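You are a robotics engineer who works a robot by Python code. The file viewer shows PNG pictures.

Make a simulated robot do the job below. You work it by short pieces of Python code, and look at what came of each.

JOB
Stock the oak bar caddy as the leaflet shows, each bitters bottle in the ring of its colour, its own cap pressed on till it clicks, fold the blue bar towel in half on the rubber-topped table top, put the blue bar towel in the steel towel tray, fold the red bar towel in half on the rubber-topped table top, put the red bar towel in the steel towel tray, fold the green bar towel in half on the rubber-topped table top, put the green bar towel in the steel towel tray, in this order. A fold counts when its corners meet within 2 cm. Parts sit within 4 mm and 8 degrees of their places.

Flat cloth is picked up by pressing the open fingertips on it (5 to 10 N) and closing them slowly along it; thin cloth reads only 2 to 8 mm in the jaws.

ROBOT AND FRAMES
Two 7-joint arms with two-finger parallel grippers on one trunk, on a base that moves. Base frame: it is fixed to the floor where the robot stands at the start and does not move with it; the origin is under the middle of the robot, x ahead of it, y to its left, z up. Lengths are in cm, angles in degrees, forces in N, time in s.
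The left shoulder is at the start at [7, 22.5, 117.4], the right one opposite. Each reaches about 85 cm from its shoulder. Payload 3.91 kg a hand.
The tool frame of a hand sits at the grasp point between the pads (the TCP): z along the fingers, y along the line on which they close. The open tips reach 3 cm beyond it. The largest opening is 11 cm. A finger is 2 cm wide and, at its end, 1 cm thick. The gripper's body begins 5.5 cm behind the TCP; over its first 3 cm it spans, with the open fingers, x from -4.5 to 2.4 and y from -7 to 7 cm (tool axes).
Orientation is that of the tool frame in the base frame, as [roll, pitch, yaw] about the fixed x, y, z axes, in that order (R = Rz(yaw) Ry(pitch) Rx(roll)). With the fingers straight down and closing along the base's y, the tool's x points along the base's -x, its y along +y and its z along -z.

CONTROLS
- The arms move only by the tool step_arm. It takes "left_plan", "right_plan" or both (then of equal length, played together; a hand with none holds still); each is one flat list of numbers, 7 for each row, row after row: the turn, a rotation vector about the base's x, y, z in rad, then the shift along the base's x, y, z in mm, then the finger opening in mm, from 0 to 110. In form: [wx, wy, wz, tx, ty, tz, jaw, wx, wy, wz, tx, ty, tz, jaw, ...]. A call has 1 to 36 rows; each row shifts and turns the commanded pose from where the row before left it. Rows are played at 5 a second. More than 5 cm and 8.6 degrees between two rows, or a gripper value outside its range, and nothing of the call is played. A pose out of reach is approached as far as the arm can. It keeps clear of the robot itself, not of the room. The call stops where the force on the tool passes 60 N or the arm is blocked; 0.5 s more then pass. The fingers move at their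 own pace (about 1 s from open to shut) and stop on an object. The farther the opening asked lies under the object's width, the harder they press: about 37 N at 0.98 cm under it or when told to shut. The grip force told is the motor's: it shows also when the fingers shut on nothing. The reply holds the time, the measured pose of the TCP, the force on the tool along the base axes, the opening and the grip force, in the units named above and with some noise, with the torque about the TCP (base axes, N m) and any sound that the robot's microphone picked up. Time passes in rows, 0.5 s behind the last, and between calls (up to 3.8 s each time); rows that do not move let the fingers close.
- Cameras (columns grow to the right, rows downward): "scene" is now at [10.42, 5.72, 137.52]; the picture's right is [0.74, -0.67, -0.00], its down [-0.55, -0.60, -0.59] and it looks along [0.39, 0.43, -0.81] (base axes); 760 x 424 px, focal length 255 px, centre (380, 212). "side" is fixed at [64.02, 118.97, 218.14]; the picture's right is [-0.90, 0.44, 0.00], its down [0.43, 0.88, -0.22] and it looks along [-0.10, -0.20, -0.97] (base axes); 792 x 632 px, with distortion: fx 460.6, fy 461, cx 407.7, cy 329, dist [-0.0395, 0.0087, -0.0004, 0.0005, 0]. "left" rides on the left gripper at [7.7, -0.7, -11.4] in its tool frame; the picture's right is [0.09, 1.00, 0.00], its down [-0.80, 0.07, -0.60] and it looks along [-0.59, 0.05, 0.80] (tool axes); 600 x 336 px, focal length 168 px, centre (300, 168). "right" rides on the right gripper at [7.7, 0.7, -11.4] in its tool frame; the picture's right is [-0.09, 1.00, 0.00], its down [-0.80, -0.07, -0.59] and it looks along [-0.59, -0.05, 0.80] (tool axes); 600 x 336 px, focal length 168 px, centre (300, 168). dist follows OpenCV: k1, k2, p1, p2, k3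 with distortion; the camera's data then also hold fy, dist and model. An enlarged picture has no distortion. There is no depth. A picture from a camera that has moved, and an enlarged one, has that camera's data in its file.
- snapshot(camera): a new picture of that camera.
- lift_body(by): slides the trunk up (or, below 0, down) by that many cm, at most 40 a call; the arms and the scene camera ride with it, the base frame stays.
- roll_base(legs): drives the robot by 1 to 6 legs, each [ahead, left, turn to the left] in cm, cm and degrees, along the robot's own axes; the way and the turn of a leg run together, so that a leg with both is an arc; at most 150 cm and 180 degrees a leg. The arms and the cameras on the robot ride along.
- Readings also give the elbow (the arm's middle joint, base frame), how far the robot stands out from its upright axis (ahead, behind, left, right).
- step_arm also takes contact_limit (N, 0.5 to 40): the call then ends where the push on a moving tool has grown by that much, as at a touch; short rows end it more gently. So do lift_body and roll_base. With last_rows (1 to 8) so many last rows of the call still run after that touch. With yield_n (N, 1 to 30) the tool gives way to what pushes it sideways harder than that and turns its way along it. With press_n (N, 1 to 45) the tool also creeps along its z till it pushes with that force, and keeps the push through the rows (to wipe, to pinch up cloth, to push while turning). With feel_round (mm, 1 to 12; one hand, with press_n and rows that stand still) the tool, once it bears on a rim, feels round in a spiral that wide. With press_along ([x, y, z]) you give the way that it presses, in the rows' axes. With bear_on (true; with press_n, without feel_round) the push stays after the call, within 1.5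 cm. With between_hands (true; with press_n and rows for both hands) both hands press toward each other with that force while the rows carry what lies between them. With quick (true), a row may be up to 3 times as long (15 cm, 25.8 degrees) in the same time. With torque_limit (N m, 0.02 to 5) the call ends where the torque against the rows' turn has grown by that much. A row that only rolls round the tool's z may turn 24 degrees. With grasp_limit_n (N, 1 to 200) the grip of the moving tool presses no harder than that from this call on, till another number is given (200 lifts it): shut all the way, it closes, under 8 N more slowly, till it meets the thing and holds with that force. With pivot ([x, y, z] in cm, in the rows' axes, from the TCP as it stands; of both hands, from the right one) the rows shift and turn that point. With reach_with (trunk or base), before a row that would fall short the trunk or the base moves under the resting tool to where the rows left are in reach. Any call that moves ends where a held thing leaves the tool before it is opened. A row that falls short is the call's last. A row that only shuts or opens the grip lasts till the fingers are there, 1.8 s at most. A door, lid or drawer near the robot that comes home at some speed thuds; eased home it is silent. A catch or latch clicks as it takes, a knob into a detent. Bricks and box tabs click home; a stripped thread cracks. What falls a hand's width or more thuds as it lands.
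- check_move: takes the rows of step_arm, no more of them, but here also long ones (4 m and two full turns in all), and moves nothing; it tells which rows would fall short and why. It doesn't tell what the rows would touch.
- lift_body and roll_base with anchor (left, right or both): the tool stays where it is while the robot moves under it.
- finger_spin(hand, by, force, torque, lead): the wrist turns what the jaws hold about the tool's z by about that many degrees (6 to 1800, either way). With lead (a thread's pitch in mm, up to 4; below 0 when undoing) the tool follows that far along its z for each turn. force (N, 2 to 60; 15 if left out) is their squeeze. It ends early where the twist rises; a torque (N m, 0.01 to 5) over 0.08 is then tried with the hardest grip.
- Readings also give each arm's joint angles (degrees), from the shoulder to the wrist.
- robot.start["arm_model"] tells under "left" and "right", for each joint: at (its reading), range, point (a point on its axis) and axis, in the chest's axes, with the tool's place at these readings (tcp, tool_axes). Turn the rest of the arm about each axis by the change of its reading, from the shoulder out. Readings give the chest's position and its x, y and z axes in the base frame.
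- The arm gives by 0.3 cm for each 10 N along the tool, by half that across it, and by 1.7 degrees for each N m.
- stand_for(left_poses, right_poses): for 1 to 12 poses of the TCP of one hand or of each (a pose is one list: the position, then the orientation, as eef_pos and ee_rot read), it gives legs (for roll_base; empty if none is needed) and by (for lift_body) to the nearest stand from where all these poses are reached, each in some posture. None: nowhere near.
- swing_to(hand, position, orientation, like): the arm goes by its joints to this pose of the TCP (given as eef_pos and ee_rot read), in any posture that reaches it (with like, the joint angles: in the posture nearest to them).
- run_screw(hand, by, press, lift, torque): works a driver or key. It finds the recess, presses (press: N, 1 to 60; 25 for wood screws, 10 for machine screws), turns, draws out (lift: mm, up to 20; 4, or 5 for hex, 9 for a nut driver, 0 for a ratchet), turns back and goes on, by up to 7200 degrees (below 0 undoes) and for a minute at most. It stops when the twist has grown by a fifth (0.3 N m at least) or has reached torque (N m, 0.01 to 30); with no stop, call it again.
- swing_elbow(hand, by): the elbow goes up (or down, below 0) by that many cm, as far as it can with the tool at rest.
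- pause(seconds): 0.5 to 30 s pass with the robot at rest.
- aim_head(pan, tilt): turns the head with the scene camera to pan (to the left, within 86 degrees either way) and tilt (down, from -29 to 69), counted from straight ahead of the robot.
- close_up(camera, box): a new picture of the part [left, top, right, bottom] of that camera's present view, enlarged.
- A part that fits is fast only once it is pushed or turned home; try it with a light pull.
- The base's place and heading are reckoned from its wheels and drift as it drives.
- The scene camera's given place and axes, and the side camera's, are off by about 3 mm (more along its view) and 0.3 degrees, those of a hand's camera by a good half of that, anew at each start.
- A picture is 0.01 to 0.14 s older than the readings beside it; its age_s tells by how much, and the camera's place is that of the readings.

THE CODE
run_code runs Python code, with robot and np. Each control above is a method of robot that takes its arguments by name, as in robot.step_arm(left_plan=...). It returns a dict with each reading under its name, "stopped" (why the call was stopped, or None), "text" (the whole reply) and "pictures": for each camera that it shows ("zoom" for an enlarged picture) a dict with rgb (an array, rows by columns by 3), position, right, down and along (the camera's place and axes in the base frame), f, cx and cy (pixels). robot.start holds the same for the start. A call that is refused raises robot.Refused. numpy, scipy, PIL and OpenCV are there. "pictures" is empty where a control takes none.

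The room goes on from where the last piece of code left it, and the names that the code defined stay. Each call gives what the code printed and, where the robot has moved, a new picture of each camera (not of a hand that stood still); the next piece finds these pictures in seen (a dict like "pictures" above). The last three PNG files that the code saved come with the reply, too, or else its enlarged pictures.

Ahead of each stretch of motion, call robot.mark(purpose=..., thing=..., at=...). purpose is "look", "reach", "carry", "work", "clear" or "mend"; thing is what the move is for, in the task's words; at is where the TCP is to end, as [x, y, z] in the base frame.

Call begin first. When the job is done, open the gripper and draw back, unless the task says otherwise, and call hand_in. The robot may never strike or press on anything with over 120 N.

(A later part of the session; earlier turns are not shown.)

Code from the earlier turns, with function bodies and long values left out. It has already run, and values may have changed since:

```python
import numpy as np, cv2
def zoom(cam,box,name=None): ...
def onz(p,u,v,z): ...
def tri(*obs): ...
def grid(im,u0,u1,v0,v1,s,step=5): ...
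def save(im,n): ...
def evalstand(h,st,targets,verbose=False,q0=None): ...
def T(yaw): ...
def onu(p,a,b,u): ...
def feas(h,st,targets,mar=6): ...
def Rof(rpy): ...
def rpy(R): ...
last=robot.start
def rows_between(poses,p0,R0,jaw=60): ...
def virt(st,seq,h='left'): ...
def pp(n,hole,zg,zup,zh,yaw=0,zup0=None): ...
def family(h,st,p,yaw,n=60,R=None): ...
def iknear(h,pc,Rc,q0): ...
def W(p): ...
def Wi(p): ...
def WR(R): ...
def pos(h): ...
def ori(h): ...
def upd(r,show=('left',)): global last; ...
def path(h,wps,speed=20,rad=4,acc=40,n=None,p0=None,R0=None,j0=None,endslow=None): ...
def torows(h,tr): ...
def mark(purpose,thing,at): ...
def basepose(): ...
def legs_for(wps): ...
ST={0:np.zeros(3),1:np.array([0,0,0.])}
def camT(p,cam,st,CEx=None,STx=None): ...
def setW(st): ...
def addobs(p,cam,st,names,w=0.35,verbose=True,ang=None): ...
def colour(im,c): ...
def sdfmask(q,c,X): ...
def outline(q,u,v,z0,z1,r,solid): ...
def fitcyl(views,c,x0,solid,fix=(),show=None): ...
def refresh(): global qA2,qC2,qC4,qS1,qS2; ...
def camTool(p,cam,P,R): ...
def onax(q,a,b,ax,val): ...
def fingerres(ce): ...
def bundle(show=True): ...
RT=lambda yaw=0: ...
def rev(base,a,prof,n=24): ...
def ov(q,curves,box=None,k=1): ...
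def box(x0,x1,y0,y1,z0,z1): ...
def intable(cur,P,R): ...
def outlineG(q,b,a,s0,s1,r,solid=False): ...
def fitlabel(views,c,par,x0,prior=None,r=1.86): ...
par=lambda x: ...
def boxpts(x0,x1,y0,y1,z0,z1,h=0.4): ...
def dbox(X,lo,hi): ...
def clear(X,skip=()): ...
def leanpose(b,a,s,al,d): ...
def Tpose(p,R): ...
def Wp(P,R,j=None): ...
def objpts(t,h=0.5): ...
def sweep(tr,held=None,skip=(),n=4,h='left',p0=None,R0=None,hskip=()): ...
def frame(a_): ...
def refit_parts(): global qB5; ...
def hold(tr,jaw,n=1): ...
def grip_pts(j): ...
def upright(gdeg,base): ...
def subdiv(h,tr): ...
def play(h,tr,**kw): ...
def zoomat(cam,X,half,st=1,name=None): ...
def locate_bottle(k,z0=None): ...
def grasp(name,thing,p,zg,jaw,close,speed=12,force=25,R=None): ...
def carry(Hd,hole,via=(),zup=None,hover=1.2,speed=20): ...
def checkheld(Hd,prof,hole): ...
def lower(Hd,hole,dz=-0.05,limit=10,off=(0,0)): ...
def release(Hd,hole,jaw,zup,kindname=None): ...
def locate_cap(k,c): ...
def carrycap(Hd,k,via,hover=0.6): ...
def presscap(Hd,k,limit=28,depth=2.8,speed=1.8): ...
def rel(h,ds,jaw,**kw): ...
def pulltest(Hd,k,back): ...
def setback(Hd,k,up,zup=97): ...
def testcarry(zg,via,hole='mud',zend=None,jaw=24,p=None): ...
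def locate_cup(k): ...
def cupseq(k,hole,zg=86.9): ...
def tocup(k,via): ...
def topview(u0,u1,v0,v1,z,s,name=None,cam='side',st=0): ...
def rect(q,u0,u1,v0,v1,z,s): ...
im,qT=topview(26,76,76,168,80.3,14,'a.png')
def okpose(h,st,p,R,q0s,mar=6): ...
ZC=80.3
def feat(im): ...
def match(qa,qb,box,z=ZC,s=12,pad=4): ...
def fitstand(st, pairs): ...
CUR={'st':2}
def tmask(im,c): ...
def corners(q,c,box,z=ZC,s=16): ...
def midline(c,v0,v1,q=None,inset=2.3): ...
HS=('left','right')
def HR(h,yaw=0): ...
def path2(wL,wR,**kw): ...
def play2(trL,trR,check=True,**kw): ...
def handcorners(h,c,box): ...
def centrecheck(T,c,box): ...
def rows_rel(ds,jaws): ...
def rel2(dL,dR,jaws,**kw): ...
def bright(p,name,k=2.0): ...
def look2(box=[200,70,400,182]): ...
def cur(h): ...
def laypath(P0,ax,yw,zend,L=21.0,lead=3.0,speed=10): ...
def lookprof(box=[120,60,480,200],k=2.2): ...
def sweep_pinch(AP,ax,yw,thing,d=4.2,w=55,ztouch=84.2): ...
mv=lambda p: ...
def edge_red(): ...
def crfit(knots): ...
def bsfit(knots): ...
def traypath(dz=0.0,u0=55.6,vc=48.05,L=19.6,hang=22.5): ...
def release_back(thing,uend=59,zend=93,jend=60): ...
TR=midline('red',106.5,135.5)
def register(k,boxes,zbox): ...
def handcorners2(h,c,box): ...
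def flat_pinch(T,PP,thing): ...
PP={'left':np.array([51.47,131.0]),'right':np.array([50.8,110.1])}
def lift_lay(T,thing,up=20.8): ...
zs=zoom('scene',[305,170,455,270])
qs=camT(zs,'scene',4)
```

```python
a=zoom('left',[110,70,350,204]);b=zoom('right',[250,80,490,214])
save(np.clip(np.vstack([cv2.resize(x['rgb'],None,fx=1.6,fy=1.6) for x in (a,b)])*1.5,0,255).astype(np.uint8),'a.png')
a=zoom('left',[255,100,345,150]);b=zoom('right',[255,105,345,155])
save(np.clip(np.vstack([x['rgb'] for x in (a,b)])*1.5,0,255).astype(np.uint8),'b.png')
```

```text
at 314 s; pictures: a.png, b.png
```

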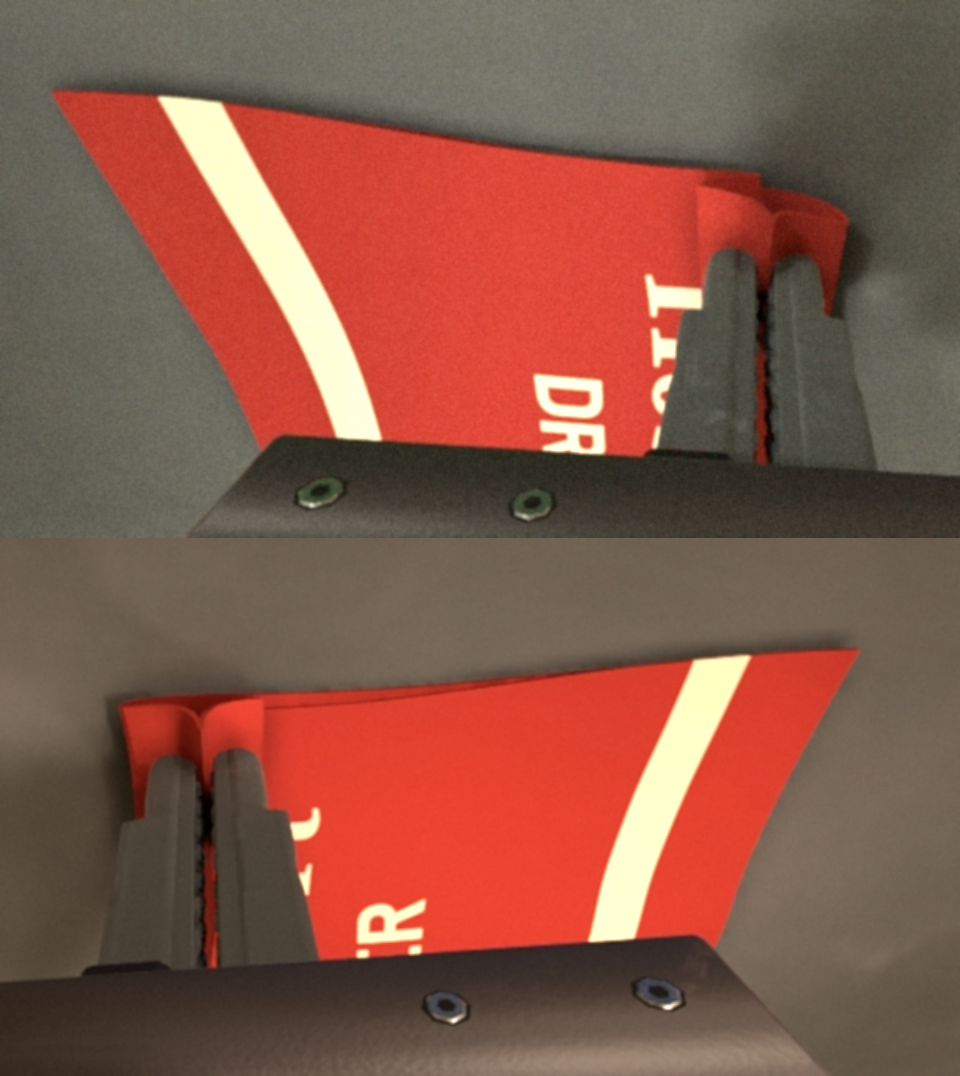

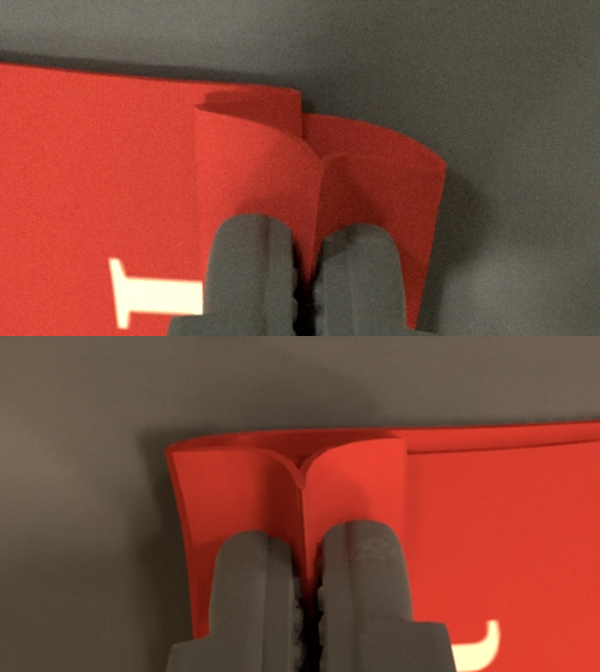

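```python
yw=TR['yaw'];ax=TR['ax'];P={h:Wi(pos(h)) for h in HS}
trL,trR=path2(*[[Wp(np.r_[(P[h]+ax*2.0)[:2],85.3],HR(h,yw),0),Wp(np.r_[(P[h]+ax*4.6)[:2],84.5],HR(h,yw),0)] for h in HS],speed=6,acc=12,rad=1.5)
mark('work','red bar towel',trL[-1][0]);play2(trL,trR)
zs=zoom('scene',[305,170,455,270]);qs=camT(zs,'scene',4)
save(grid(np.clip(rect(qs,48,80,102,140,80.4,20)*1.5,0,255).astype(np.uint8),48,80,102,140,20),'b.png')
a=zoom('left',[80,70,350,221]);b=zoom('right',[250,80,520,231])
save(np.clip(np.vstack([cv2.resize(x['rgb'],None,fx=1.6,fy=1.6) for x in (a,b)])*1.5,0,255).astype(np.uint8),'a.png')
```

```text
t=316.9 stopped=None
 left uvz [ 76.59 130.4   84.48] rpy [  0.   -0.4 -91.7] F [-2.1  0.  -1.1] grip 0.24/37N q [  79    5 -126   49  -53   14   52]
 right uvz [ 75.94 109.63  84.34] rpy [ 0.3 -0.5 88.9] F [-1.3 -0.9  0.1] grip 0.24/37N q [  78    6 -125   49  -54   13   51]
 > left joints allow a turn about the tool's z of: [240.0, -270.0]
 > right joints allow a turn about the tool's z of: [280.0, -240.0]
at 317 s; pictures: scene, right, left, side, b.png, a.png
```

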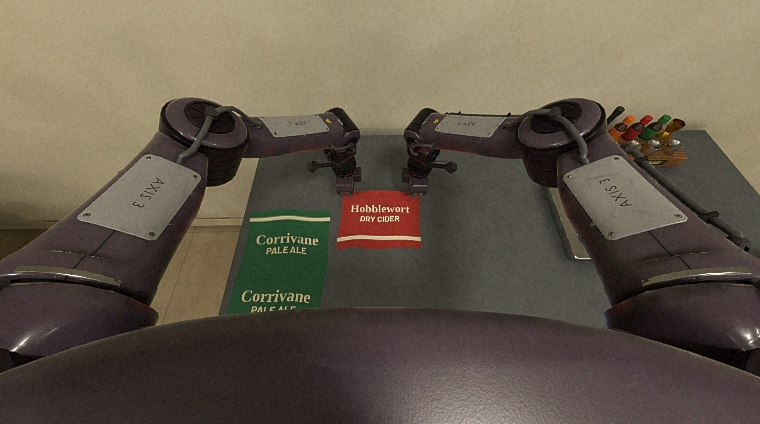

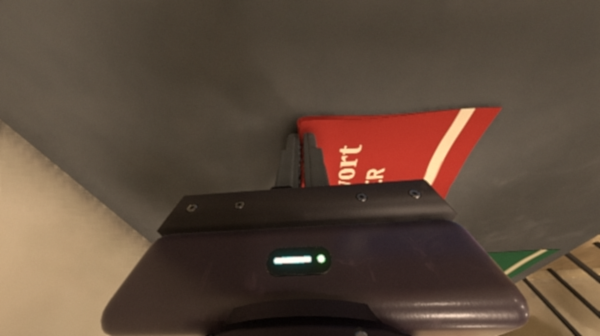

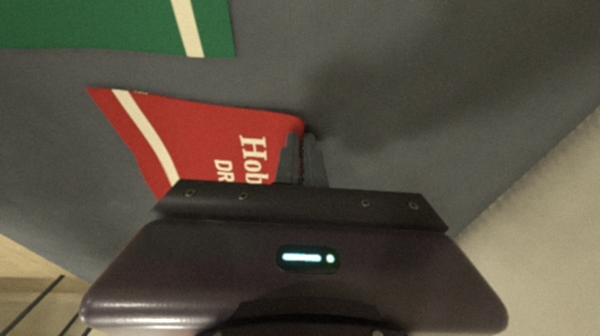

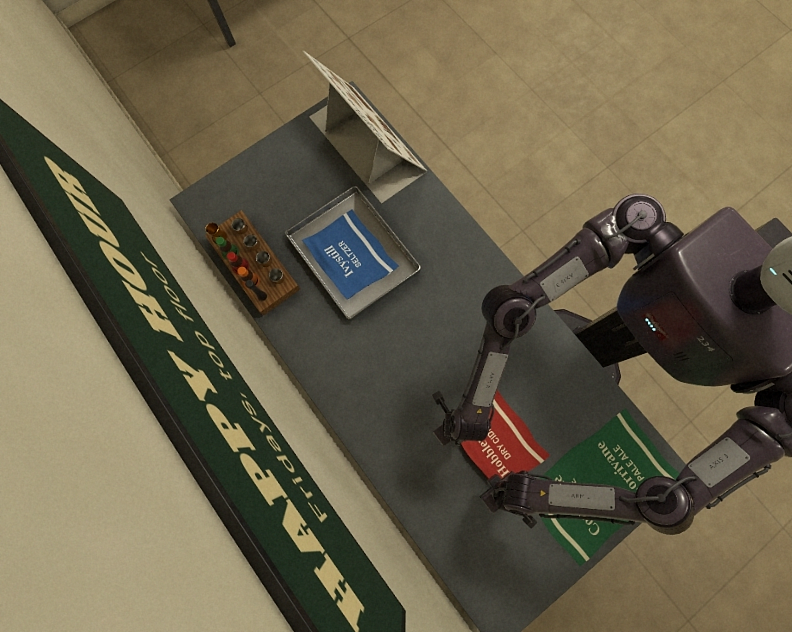

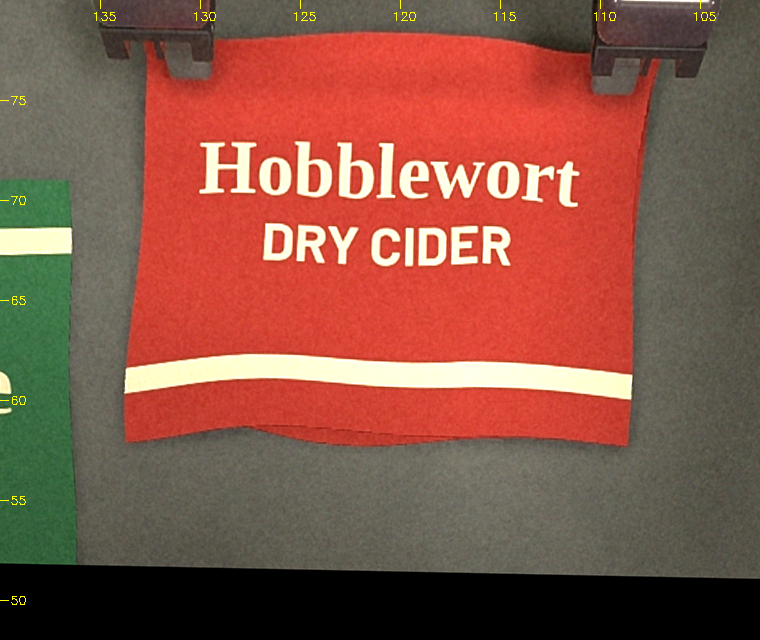

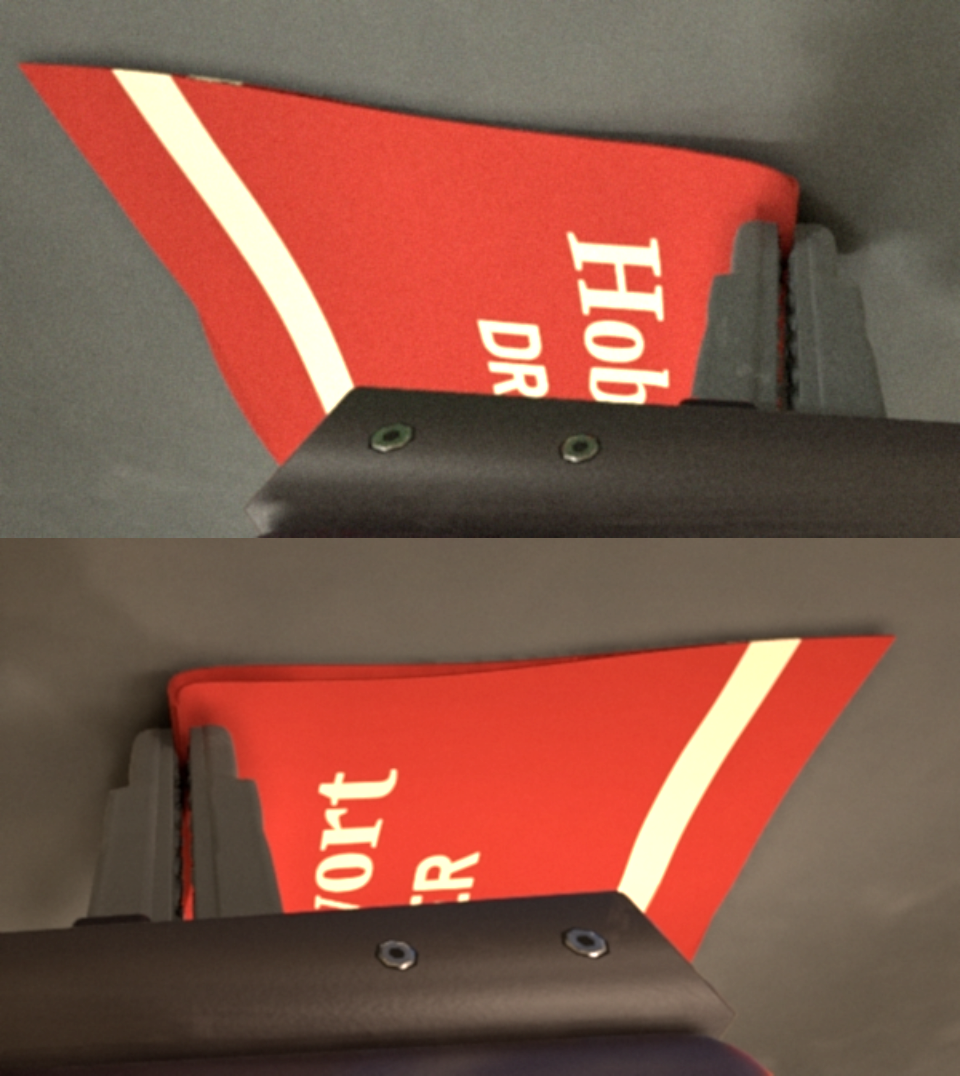

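```python
def release_hover(T,thing):
    yw=T['yaw'];P={h:Wi(pos(h)) for h in HS};out={}
    for h in HS:
        out[h]=[(pos(h),ori(h),32.)]*3+path(h,[Wp(np.r_[P[h][:2],87.3],HR(h,yw),45)],speed=8,acc=20,j0=32,n=4)
    mark('clear',thing,out['left'][-1][0]);return play2(out['left'],out['right'])
release_hover(TR,'red bar towel')
def foldviews(v0,v1,u0=52,u1=82):
    st=CUR['st']
    zl=zoom('left',[100,50,370,201]);zr=zoom('right',[235,65,505,216]);ql,qr=camT(zl,'left',st),camT(zr,'right',st)
    a=rect(ql,u0,u1,v1-13,v1+3,80.4,24);b=rect(qr,u0,u1,v0-3,v0+13,80.4,24)
    save(np.hstack([grid(np.clip(a*1.3,0,255).astype(np.uint8),u0,u1,v1-13,v1+3,24),grid(np.clip(b*1.6,0,255).astype(np.uint8),u0,u1,v0-3,v0+13,24)]),'a.png')
    qs=camT(zoom('scene',[305,165,455,270]),'scene',st)
    save(grid(np.clip(rect(qs,u0,u1,v0-4,v1+4,80.4,24)*1.4,0,255).astype(np.uint8),u0,u1,v0-4,v1+4,24),'b.png')
    a=zoom('left',[240,80,360,147]);b=zoom('right',[240,85,360,152])
    save(np.clip(np.vstack([x['rgb'] for x in (a,b)])*1.6,0,255).astype(np.uint8),'c.png')
foldviews(108,133.5)
```

```text
t=320.2 stopped=None
 left uvz [ 76.54 130.37  87.36] rpy [ -0.2   0.  -91.3] F [-0.5  0.7 -0.3] grip 4.53/0N q [  82    7 -124   54  -56   13   53]
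 right uvz [ 75.95 109.6   87.33] rpy [-0.   0.2 88.4] F [-0.6 -0.8 -0.8] grip 4.51/0N q [  82    9 -123   55  -57   12   53]
 > left joints allow a turn about the tool's z of: [240.0, -290.0]
 > right joints allow a turn about the tool's z of: [290.0, -240.0]
at 320 s; pictures: scene, right, left, side, a.png, b.png, c.png
```

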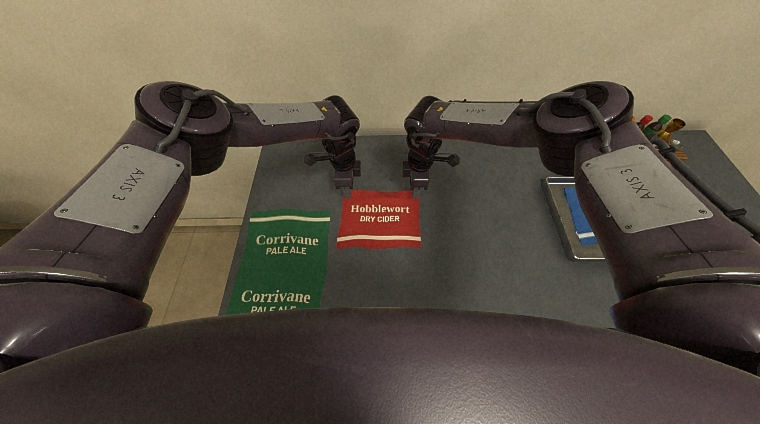

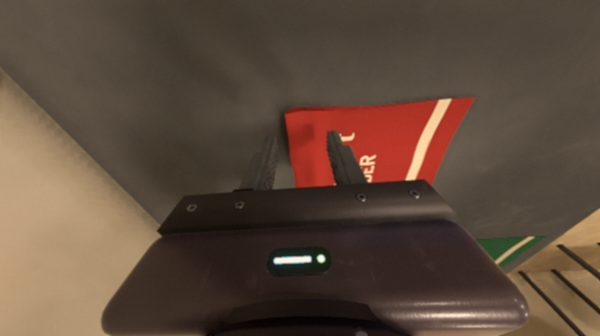

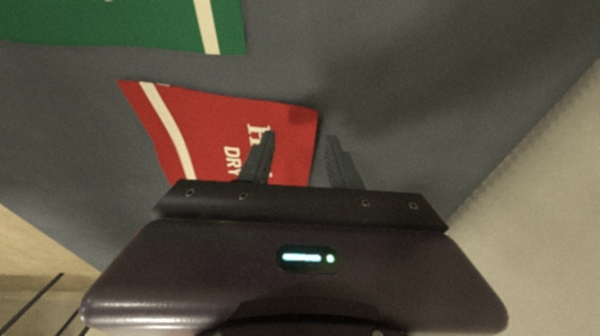

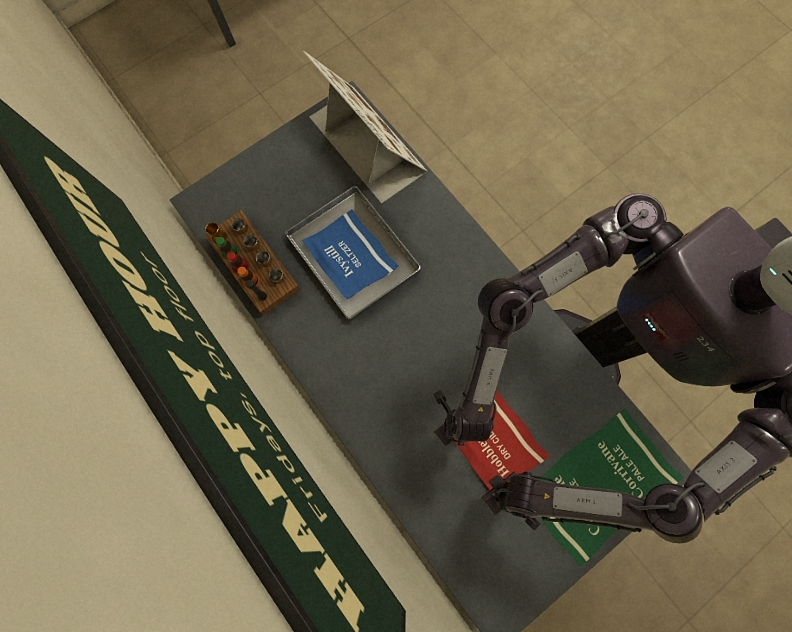

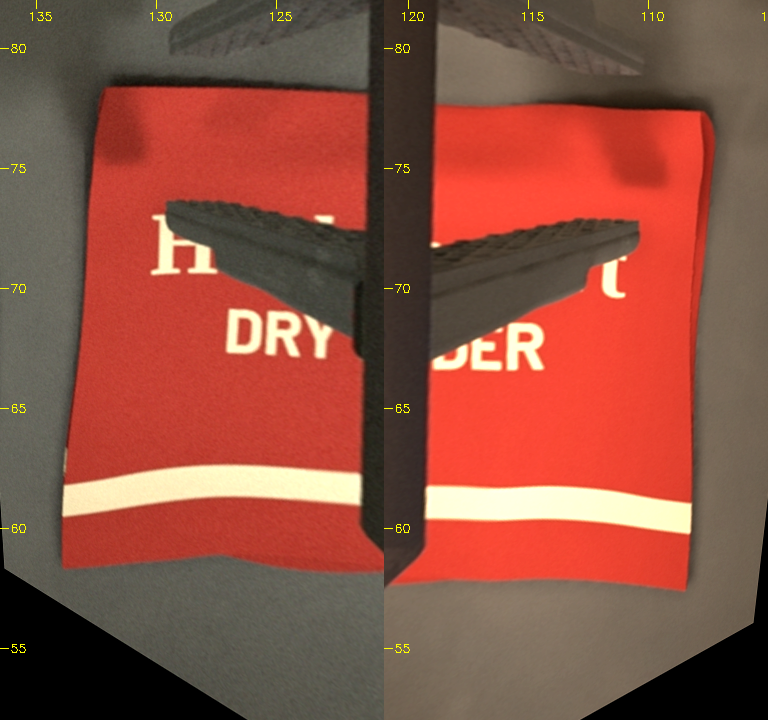

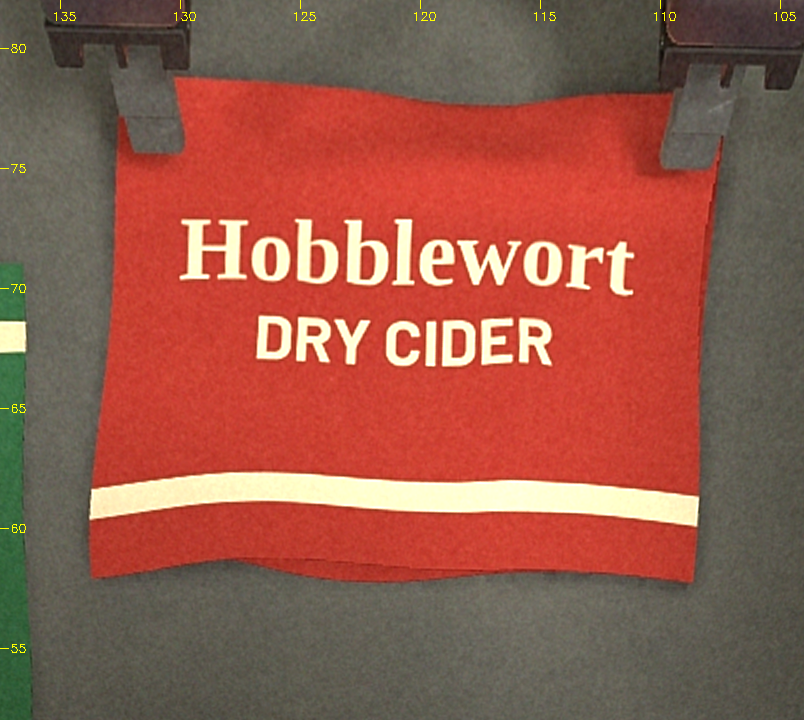

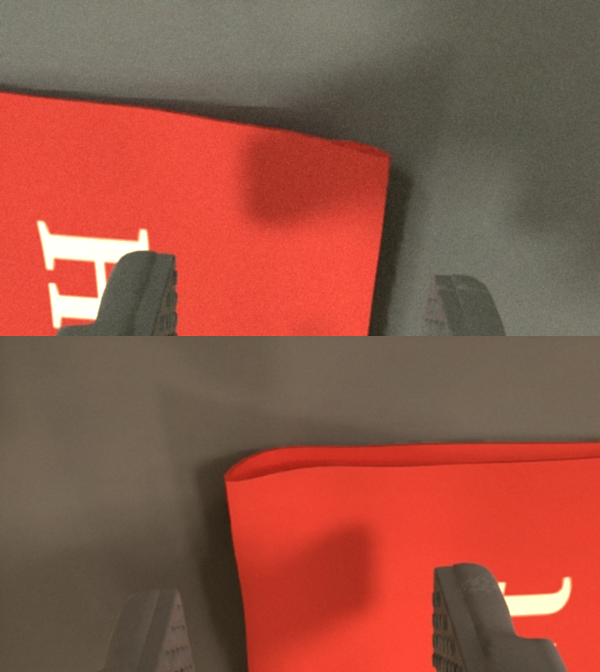

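```python
def crease_pinch(T,TIP,thing,rub=0.0,d=3.0):
    yw=T['yaw'];ax=T['ax'];C={h:TIP[h]+ax[:2]*(2.25-d) for h in HS}
    trL,trR=path2(*[[Wp(np.r_[C[h],85.5],HR(h,yw),45),Wp(np.r_[C[h],83.8],HR(h,yw),45)] for h in HS],speed=8,acc=20,rad=1.5)
    mark('reach',thing,W(np.r_[C['left'],83.3]));play2(trL,trR)
    nr=int(np.ceil(rub/0.35));steps=[0,0,0]+[rub/max(nr,1)]*nr+[0,0.15,0.3,0.3,0.3,0.25,0,-0.25]
    jaws=[45]*(3+nr)+[39,33,27,21,17,17,0,0];ds=[-ax*x for x in steps]
    mark('work',thing,W(np.r_[C['left']-ax[:2]*sum(steps),83.3]))
    return rel2(ds,ds,jaws,press_n=5,grasp_limit_n=30)
crease_pinch(TR,{'left':np.array([78.25,130.35]),'right':np.array([77.4,109.65])},'red bar towel')
lookprof([220,90,400,191],k=1.6)
```

```text
t=321.7 stopped=None
 left uvz [ 77.52 130.37  83.81] rpy [  0.2   0.5 -91.3] F [-0.8  1.  -0.4] grip 4.53/0N q [  77    2 -127   42  -54   16   50]
 right uvz [ 76.7  109.68  83.75] rpy [-0.   0.2 88.4] F [-0.3 -1.3 -0.5] grip 4.51/0N q [  77    4 -125   44  -54   14   50]
 > left joints allow a turn about the tool's z of: [240.0, -270.0]
 > right joints allow a turn about the tool's z of: [270.0, -240.0]
t=325.1 stopped=None
 left uvz [ 76.35 130.4   83.25] rpy [  0.    0.  -91.3] F [-1.7  0.2  5. ] grip 0.24/37N q [  76    4 -126   45  -53   14   50]
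 right uvz [ 75.63 109.73  83.33] rpy [-0.1 -0.1 88.5] F [0.4 0.4 5.5] grip 0.24/28N q [  76    5 -124   47  -54   12   50]
 > left joints allow a turn about the tool's z of: [240.0, -270.0]
 > right joints allow a turn about the tool's z of: [270.0, -240.0]
at 325 s; pictures: scene, right, left, side, a.png
```

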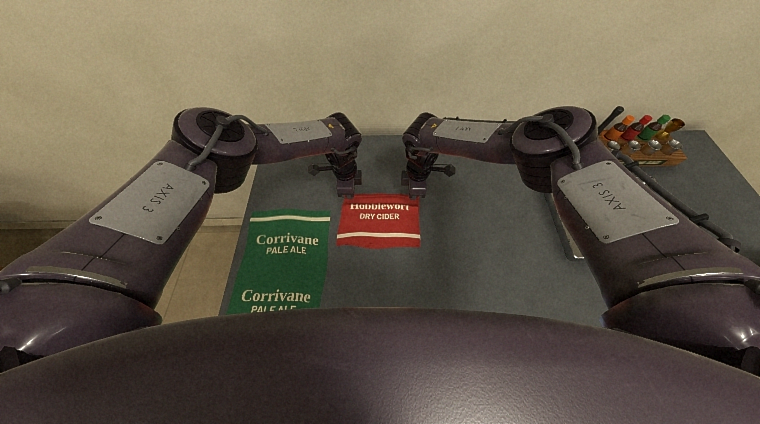

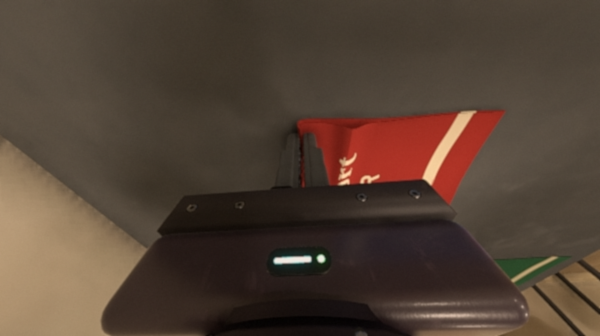

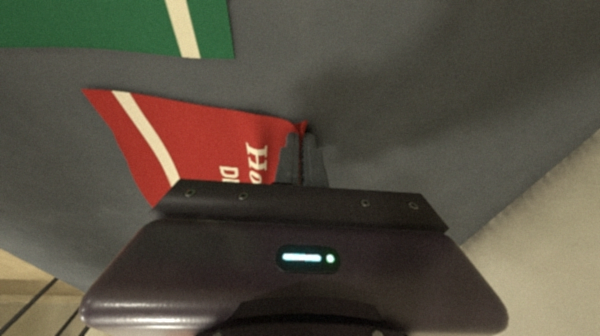

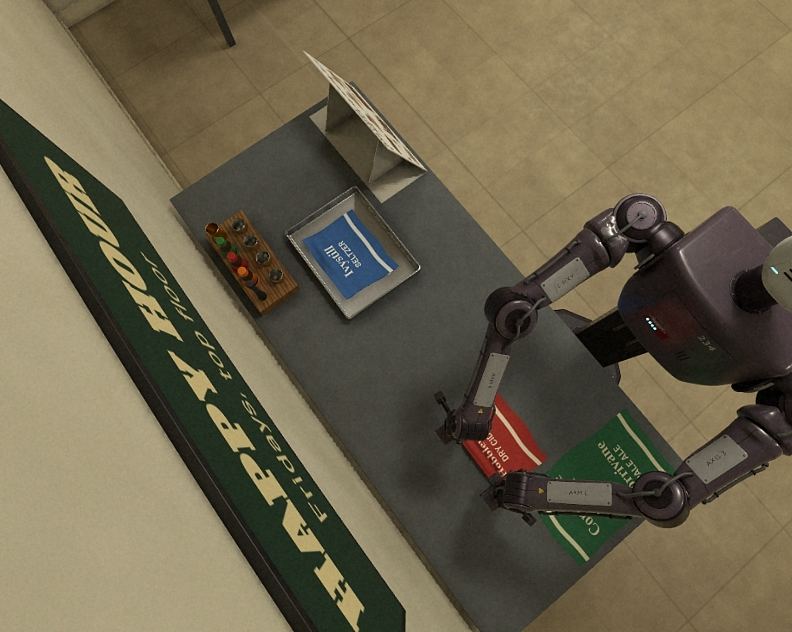

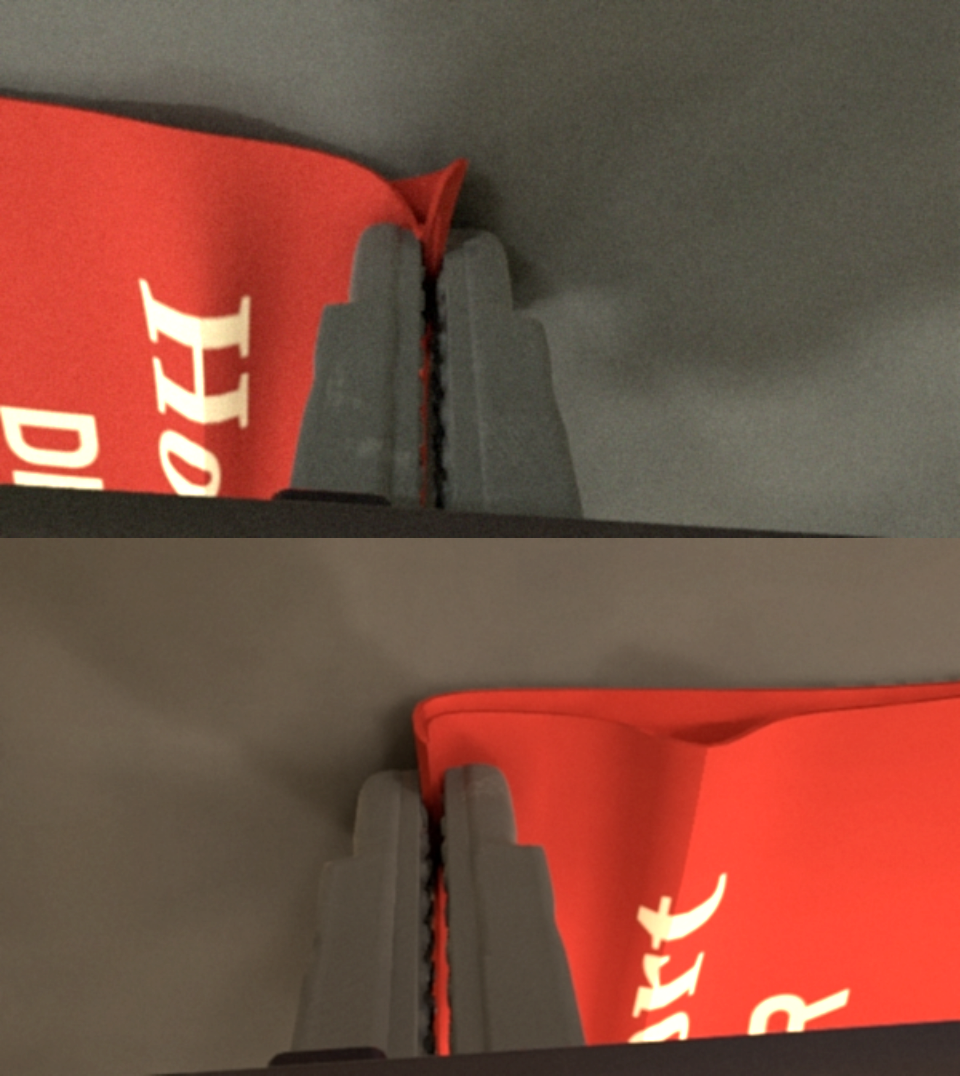

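```python
qs=camT(zoom('scene',[305,165,455,270]),'scene',4)
save(grid(np.clip(rect(qs,52,82,104,137.5,80.4,24)*1.4,0,255).astype(np.uint8),52,82,104,137.5,24),'c.png')
def peel(T,thing,uh=56.0,zh=107.8):
    yw=T['yaw'];ax=T['ax'];P={h:Wi(pos(h)) for h in HS};D=(P['left'][0]+P['right'][0])/2-uh
    w={h:[Wp(np.r_[(P[h]-ax*f*D)[:2],z],HR(h,yw),0) for f,z in ((0.06,88.5),(0.42,97.5),(0.85,104.5),(1,zh))] for h in HS}
    trL,trR=path2(w['left'],w['right'],speed=12,acc=14,rad=3)
    mark('carry',thing,trL[-1][0]);return play2(trL,trR)
peel(TR,'red bar towel')
a=zoom('left',[255,65,345,150]);b=zoom('right',[255,65,345,150])
save(np.clip(np.hstack([cv2.resize(x['rgb'],None,fx=1.5,fy=1.5) for x in (a,b)])*1.6,0,255).astype(np.uint8),'a.png')
zs=zoom('scene',[320,205,440,272]);save(np.clip(zs['rgb']*1.5,0,255).astype(np.uint8),'b.png')
```

```text
t=329.3 stopped=None
 left uvz [ 56.41 130.92 107.55] rpy [  0.1   0.  -91.3] F [-0.8  0.3 -0.3] grip 0.24/38N q [ 113   32 -113  125  -71    9   90]
 right uvz [ 55.65 110.17 107.57] rpy [ 0.1 -0.1 88.5] F [-0.6  0.2 -0.3] grip 0.24/29N q [ 112   34 -112  126  -72    9   90]
 > left joints allow a turn about the tool's z of: [270.0, -80.0]
 > right joints allow a turn about the tool's z of: [80.0, -270.0]
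at 330 s; pictures: scene, right, left, side, c.png, a.png, b.png
```

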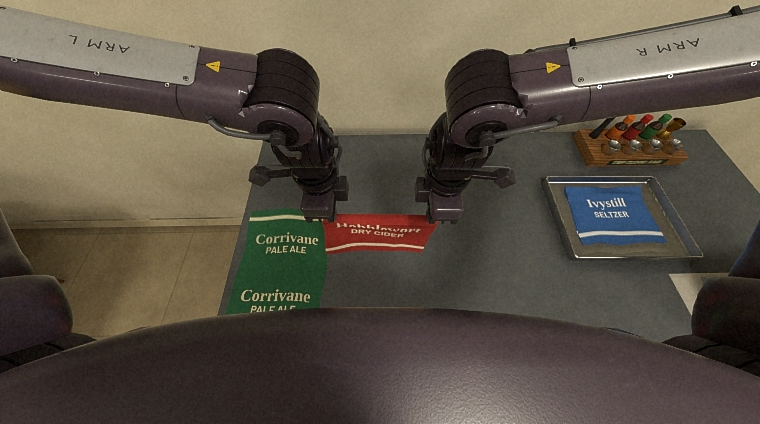

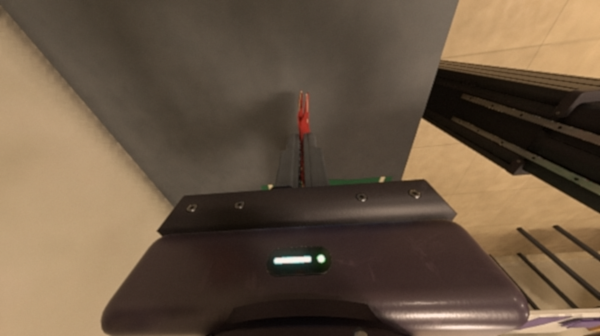

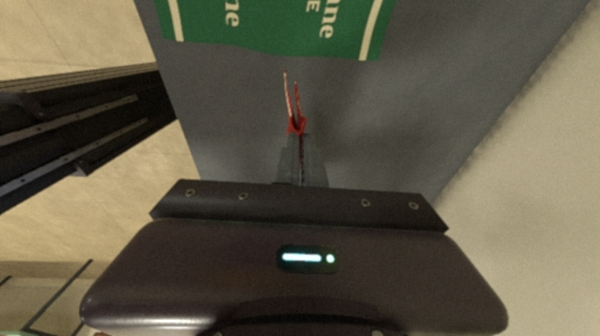

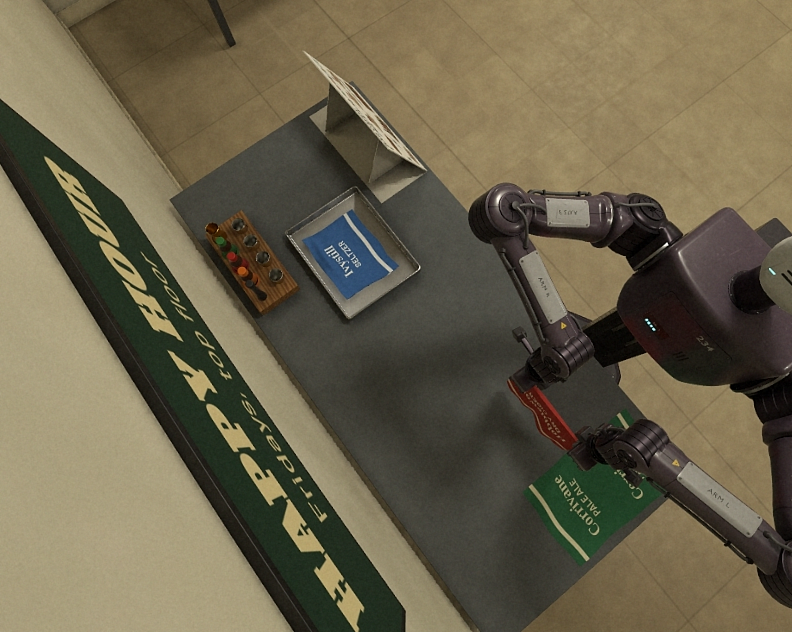

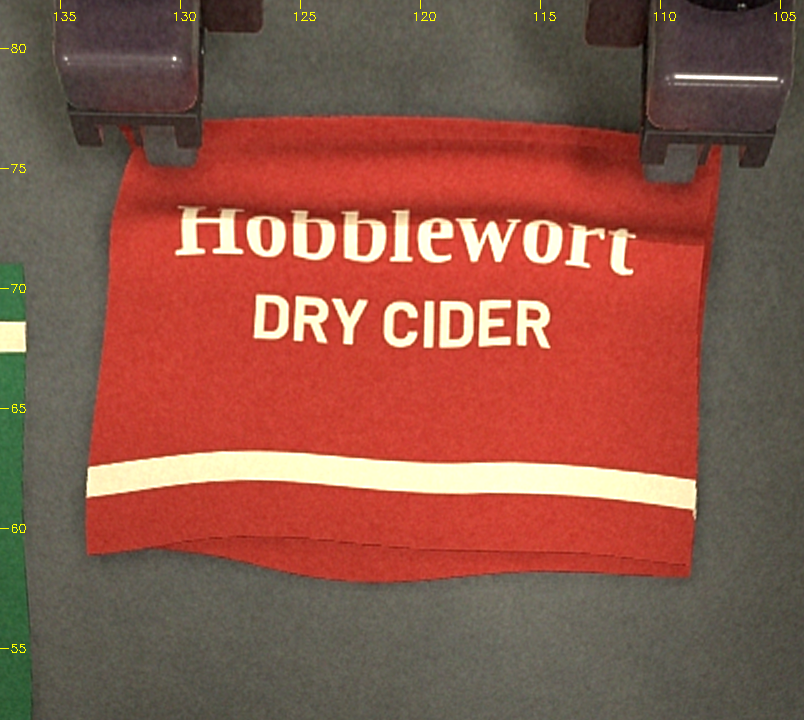

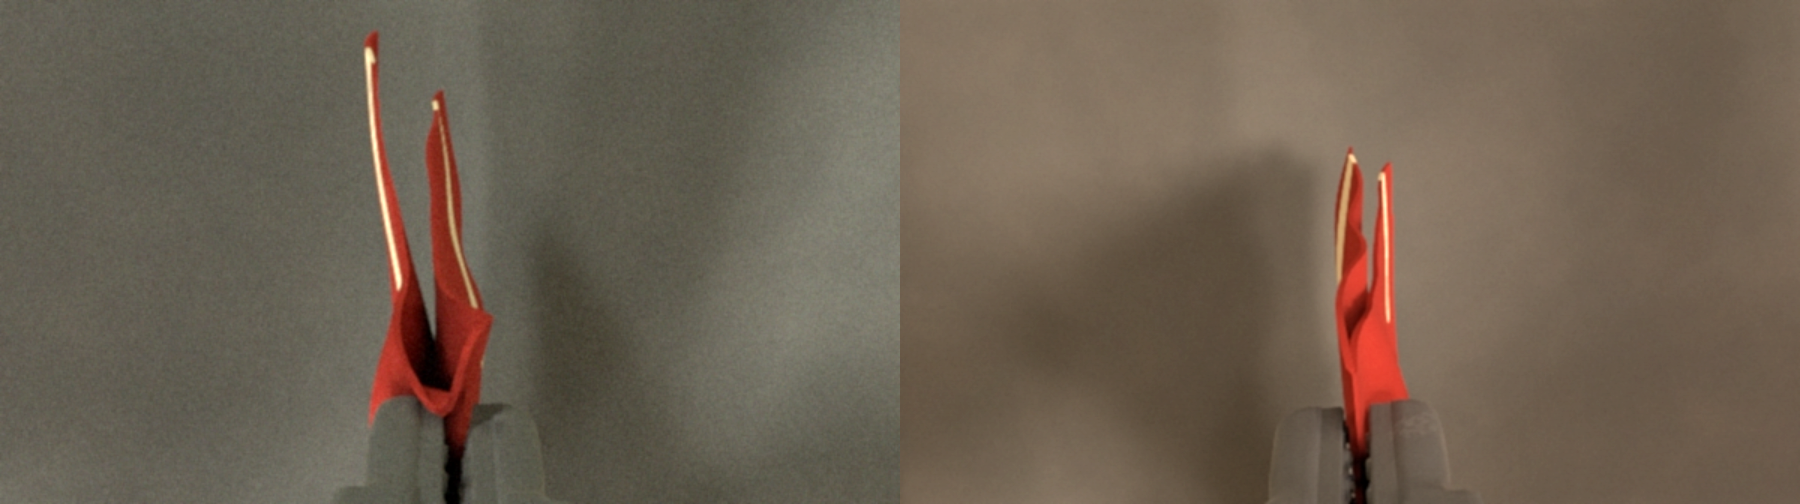

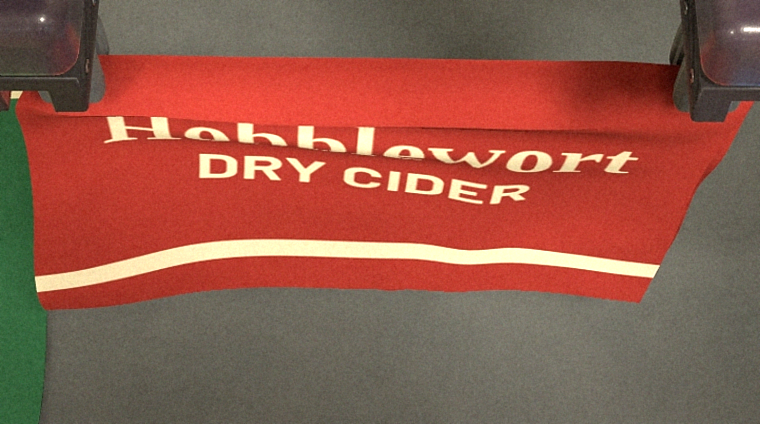

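```python
zd=zoom('side',[495,365,600,470]);save(np.clip(zd['rgb']*1.6,0,255).astype(np.uint8),'c.png');print(zd['rgb'].shape,a['rgb'].shape)
qs=camT(zs,'scene',4);qd=camT(zd,'side',0);qa=camT(a,'left',4);qb=camT(b,'right',4)
print('near L',tri((qs,44,310),(qa,376/1.5,33/1.5)),'near R',tri((qs,640,302),(qb,(1389-900)/1.5,163/1.5)))
for z in (83,84,85,86,87,88): print(z,onz(qa,441/1.5,92/1.5,z),onz(qb,(1350-900)/1.5,148/1.5,z))
a2=zoom('left',[240,85,350,160]);b2=zoom('right',[250,85,360,160])
save(np.clip(np.hstack([cv2.resize(x['rgb'],None,fx=1.3,fy=1.3) for x in (a2,b2)])*1.6,0,255).astype(np.uint8),'a.png')
```

```text
(632, 792, 3) (336, 600, 3)
near L (array([ 54.08, 134.86,  87.22]), [0.14, 0.14]) near R (array([ 54.24, 109.73,  86.07]), [0.04, 0.04])
83 [ 56.06 132.74  83.  ] [ 55.49 109.82  83.  ]
84 [ 56.05 132.89  84.  ] [ 55.46 109.61  84.  ]
85 [ 56.05 133.05  85.  ] [ 55.44 109.41  85.  ]
86 [ 56.05 133.21  86.  ] [ 55.42 109.2   86.  ]
87 [ 56.04 133.37  87.  ] [ 55.4 109.   87. ]
88 [ 56.04 133.53  88.  ] [ 55.38 108.8   88.  ]
at 330 s; pictures: c.png, a.png
```

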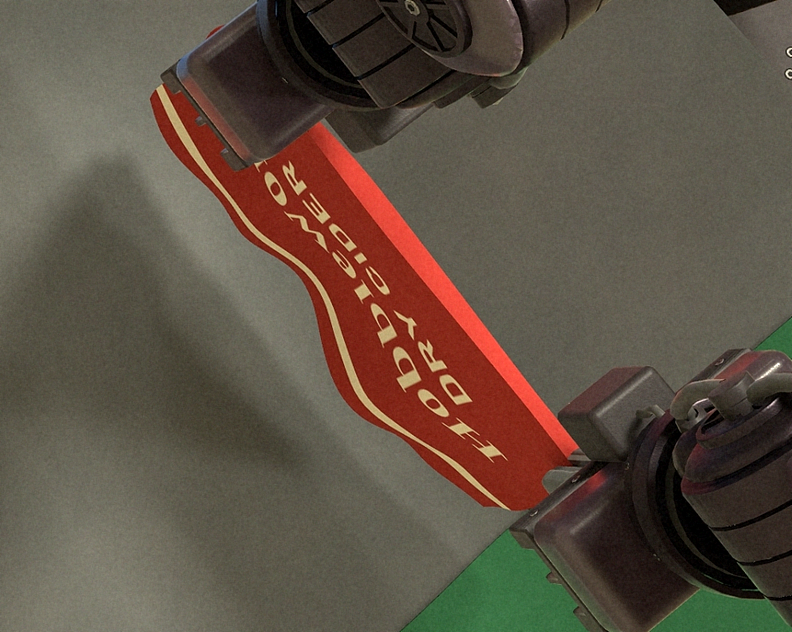

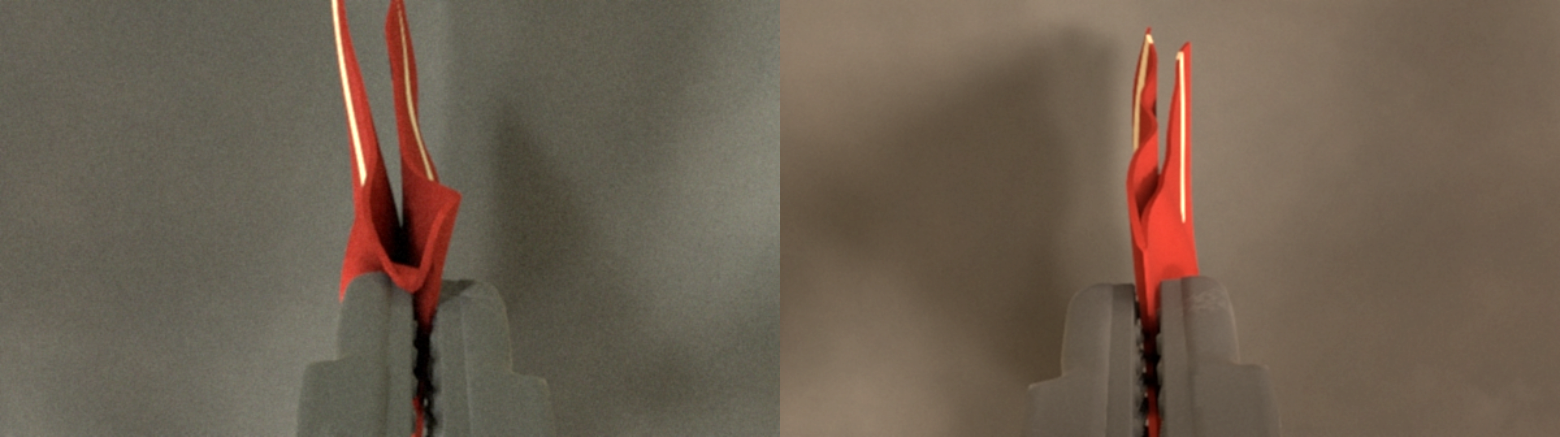

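```python
print('far L',tri((qd,484,506),(qa,441/1.5,92/1.5)),'far R',tri((qd,151,97),(qb,(1350-900)/1.5,148/1.5)))
```

```text
far L (array([ 55.87, 133.32,  87.41]), [0.2, 0.2]) far R (array([ 55.34, 109.31,  86.17]), [0.16, 0.16])
at 330 s; pictures: none, as the robot has not moved
```

```python
def to_tray(thing,k):
    u,v,ph=basepose();hc=(Wi(pos('left'))+Wi(pos('right')))/2
    L=legs_for([(u+55.7-hc[0],v+48.2-hc[1],-1.3)]);print(L)
    mark('carry',thing,W([55.9,58.5,hc[2]]))
    r=robot.roll_base(legs=L);upd(r,HS)
    ST[k]=ST[CUR['st']].copy();CUR['st']=k;setW(k);print(basepose())
def trayviews(k):
    zl=zoom('left',[240,20,480,154]);zr=zoom('right',[130,20,370,154])
    ql,qr=camT(zl,'left',k),camT(zr,'right',k)
    a=rect(ql,48,84,54,72,82.6,22);b=rect(qr,48,84,26,44,82.6,22)
    save(np.hstack([grid(np.clip(a*1.8,0,255).astype(np.uint8),48,84,54,72,22),grid(np.clip(b*2.0,0,255).astype(np.uint8),48,84,26,44,22)]),'a.png')
to_tray('red bar towel',5);trayviews(5)
```

```text
[[1.21, -72.34, -0.16]]
t=334.3 stopped=None
 left uvz [ 56.98  60.76 107.52] rpy [  0.1   0.  -90.5] F [-1.1 -2.  -0.1] grip 0.24/37N q [ 113   32 -113  125  -71    9   90]
 right uvz [ 56.41  39.99 107.6 ] rpy [ 0.1 -0.1 89.3] F [-1.3 -0.2 -0.1] grip 0.24/28N q [ 112   34 -112  126  -72    9   90]
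(np.float64(19.851286702958518), np.float64(50.731031304011154), np.float64(-0.5366510004231362))
at 335 s; pictures: scene, right, left, side, a.png
```

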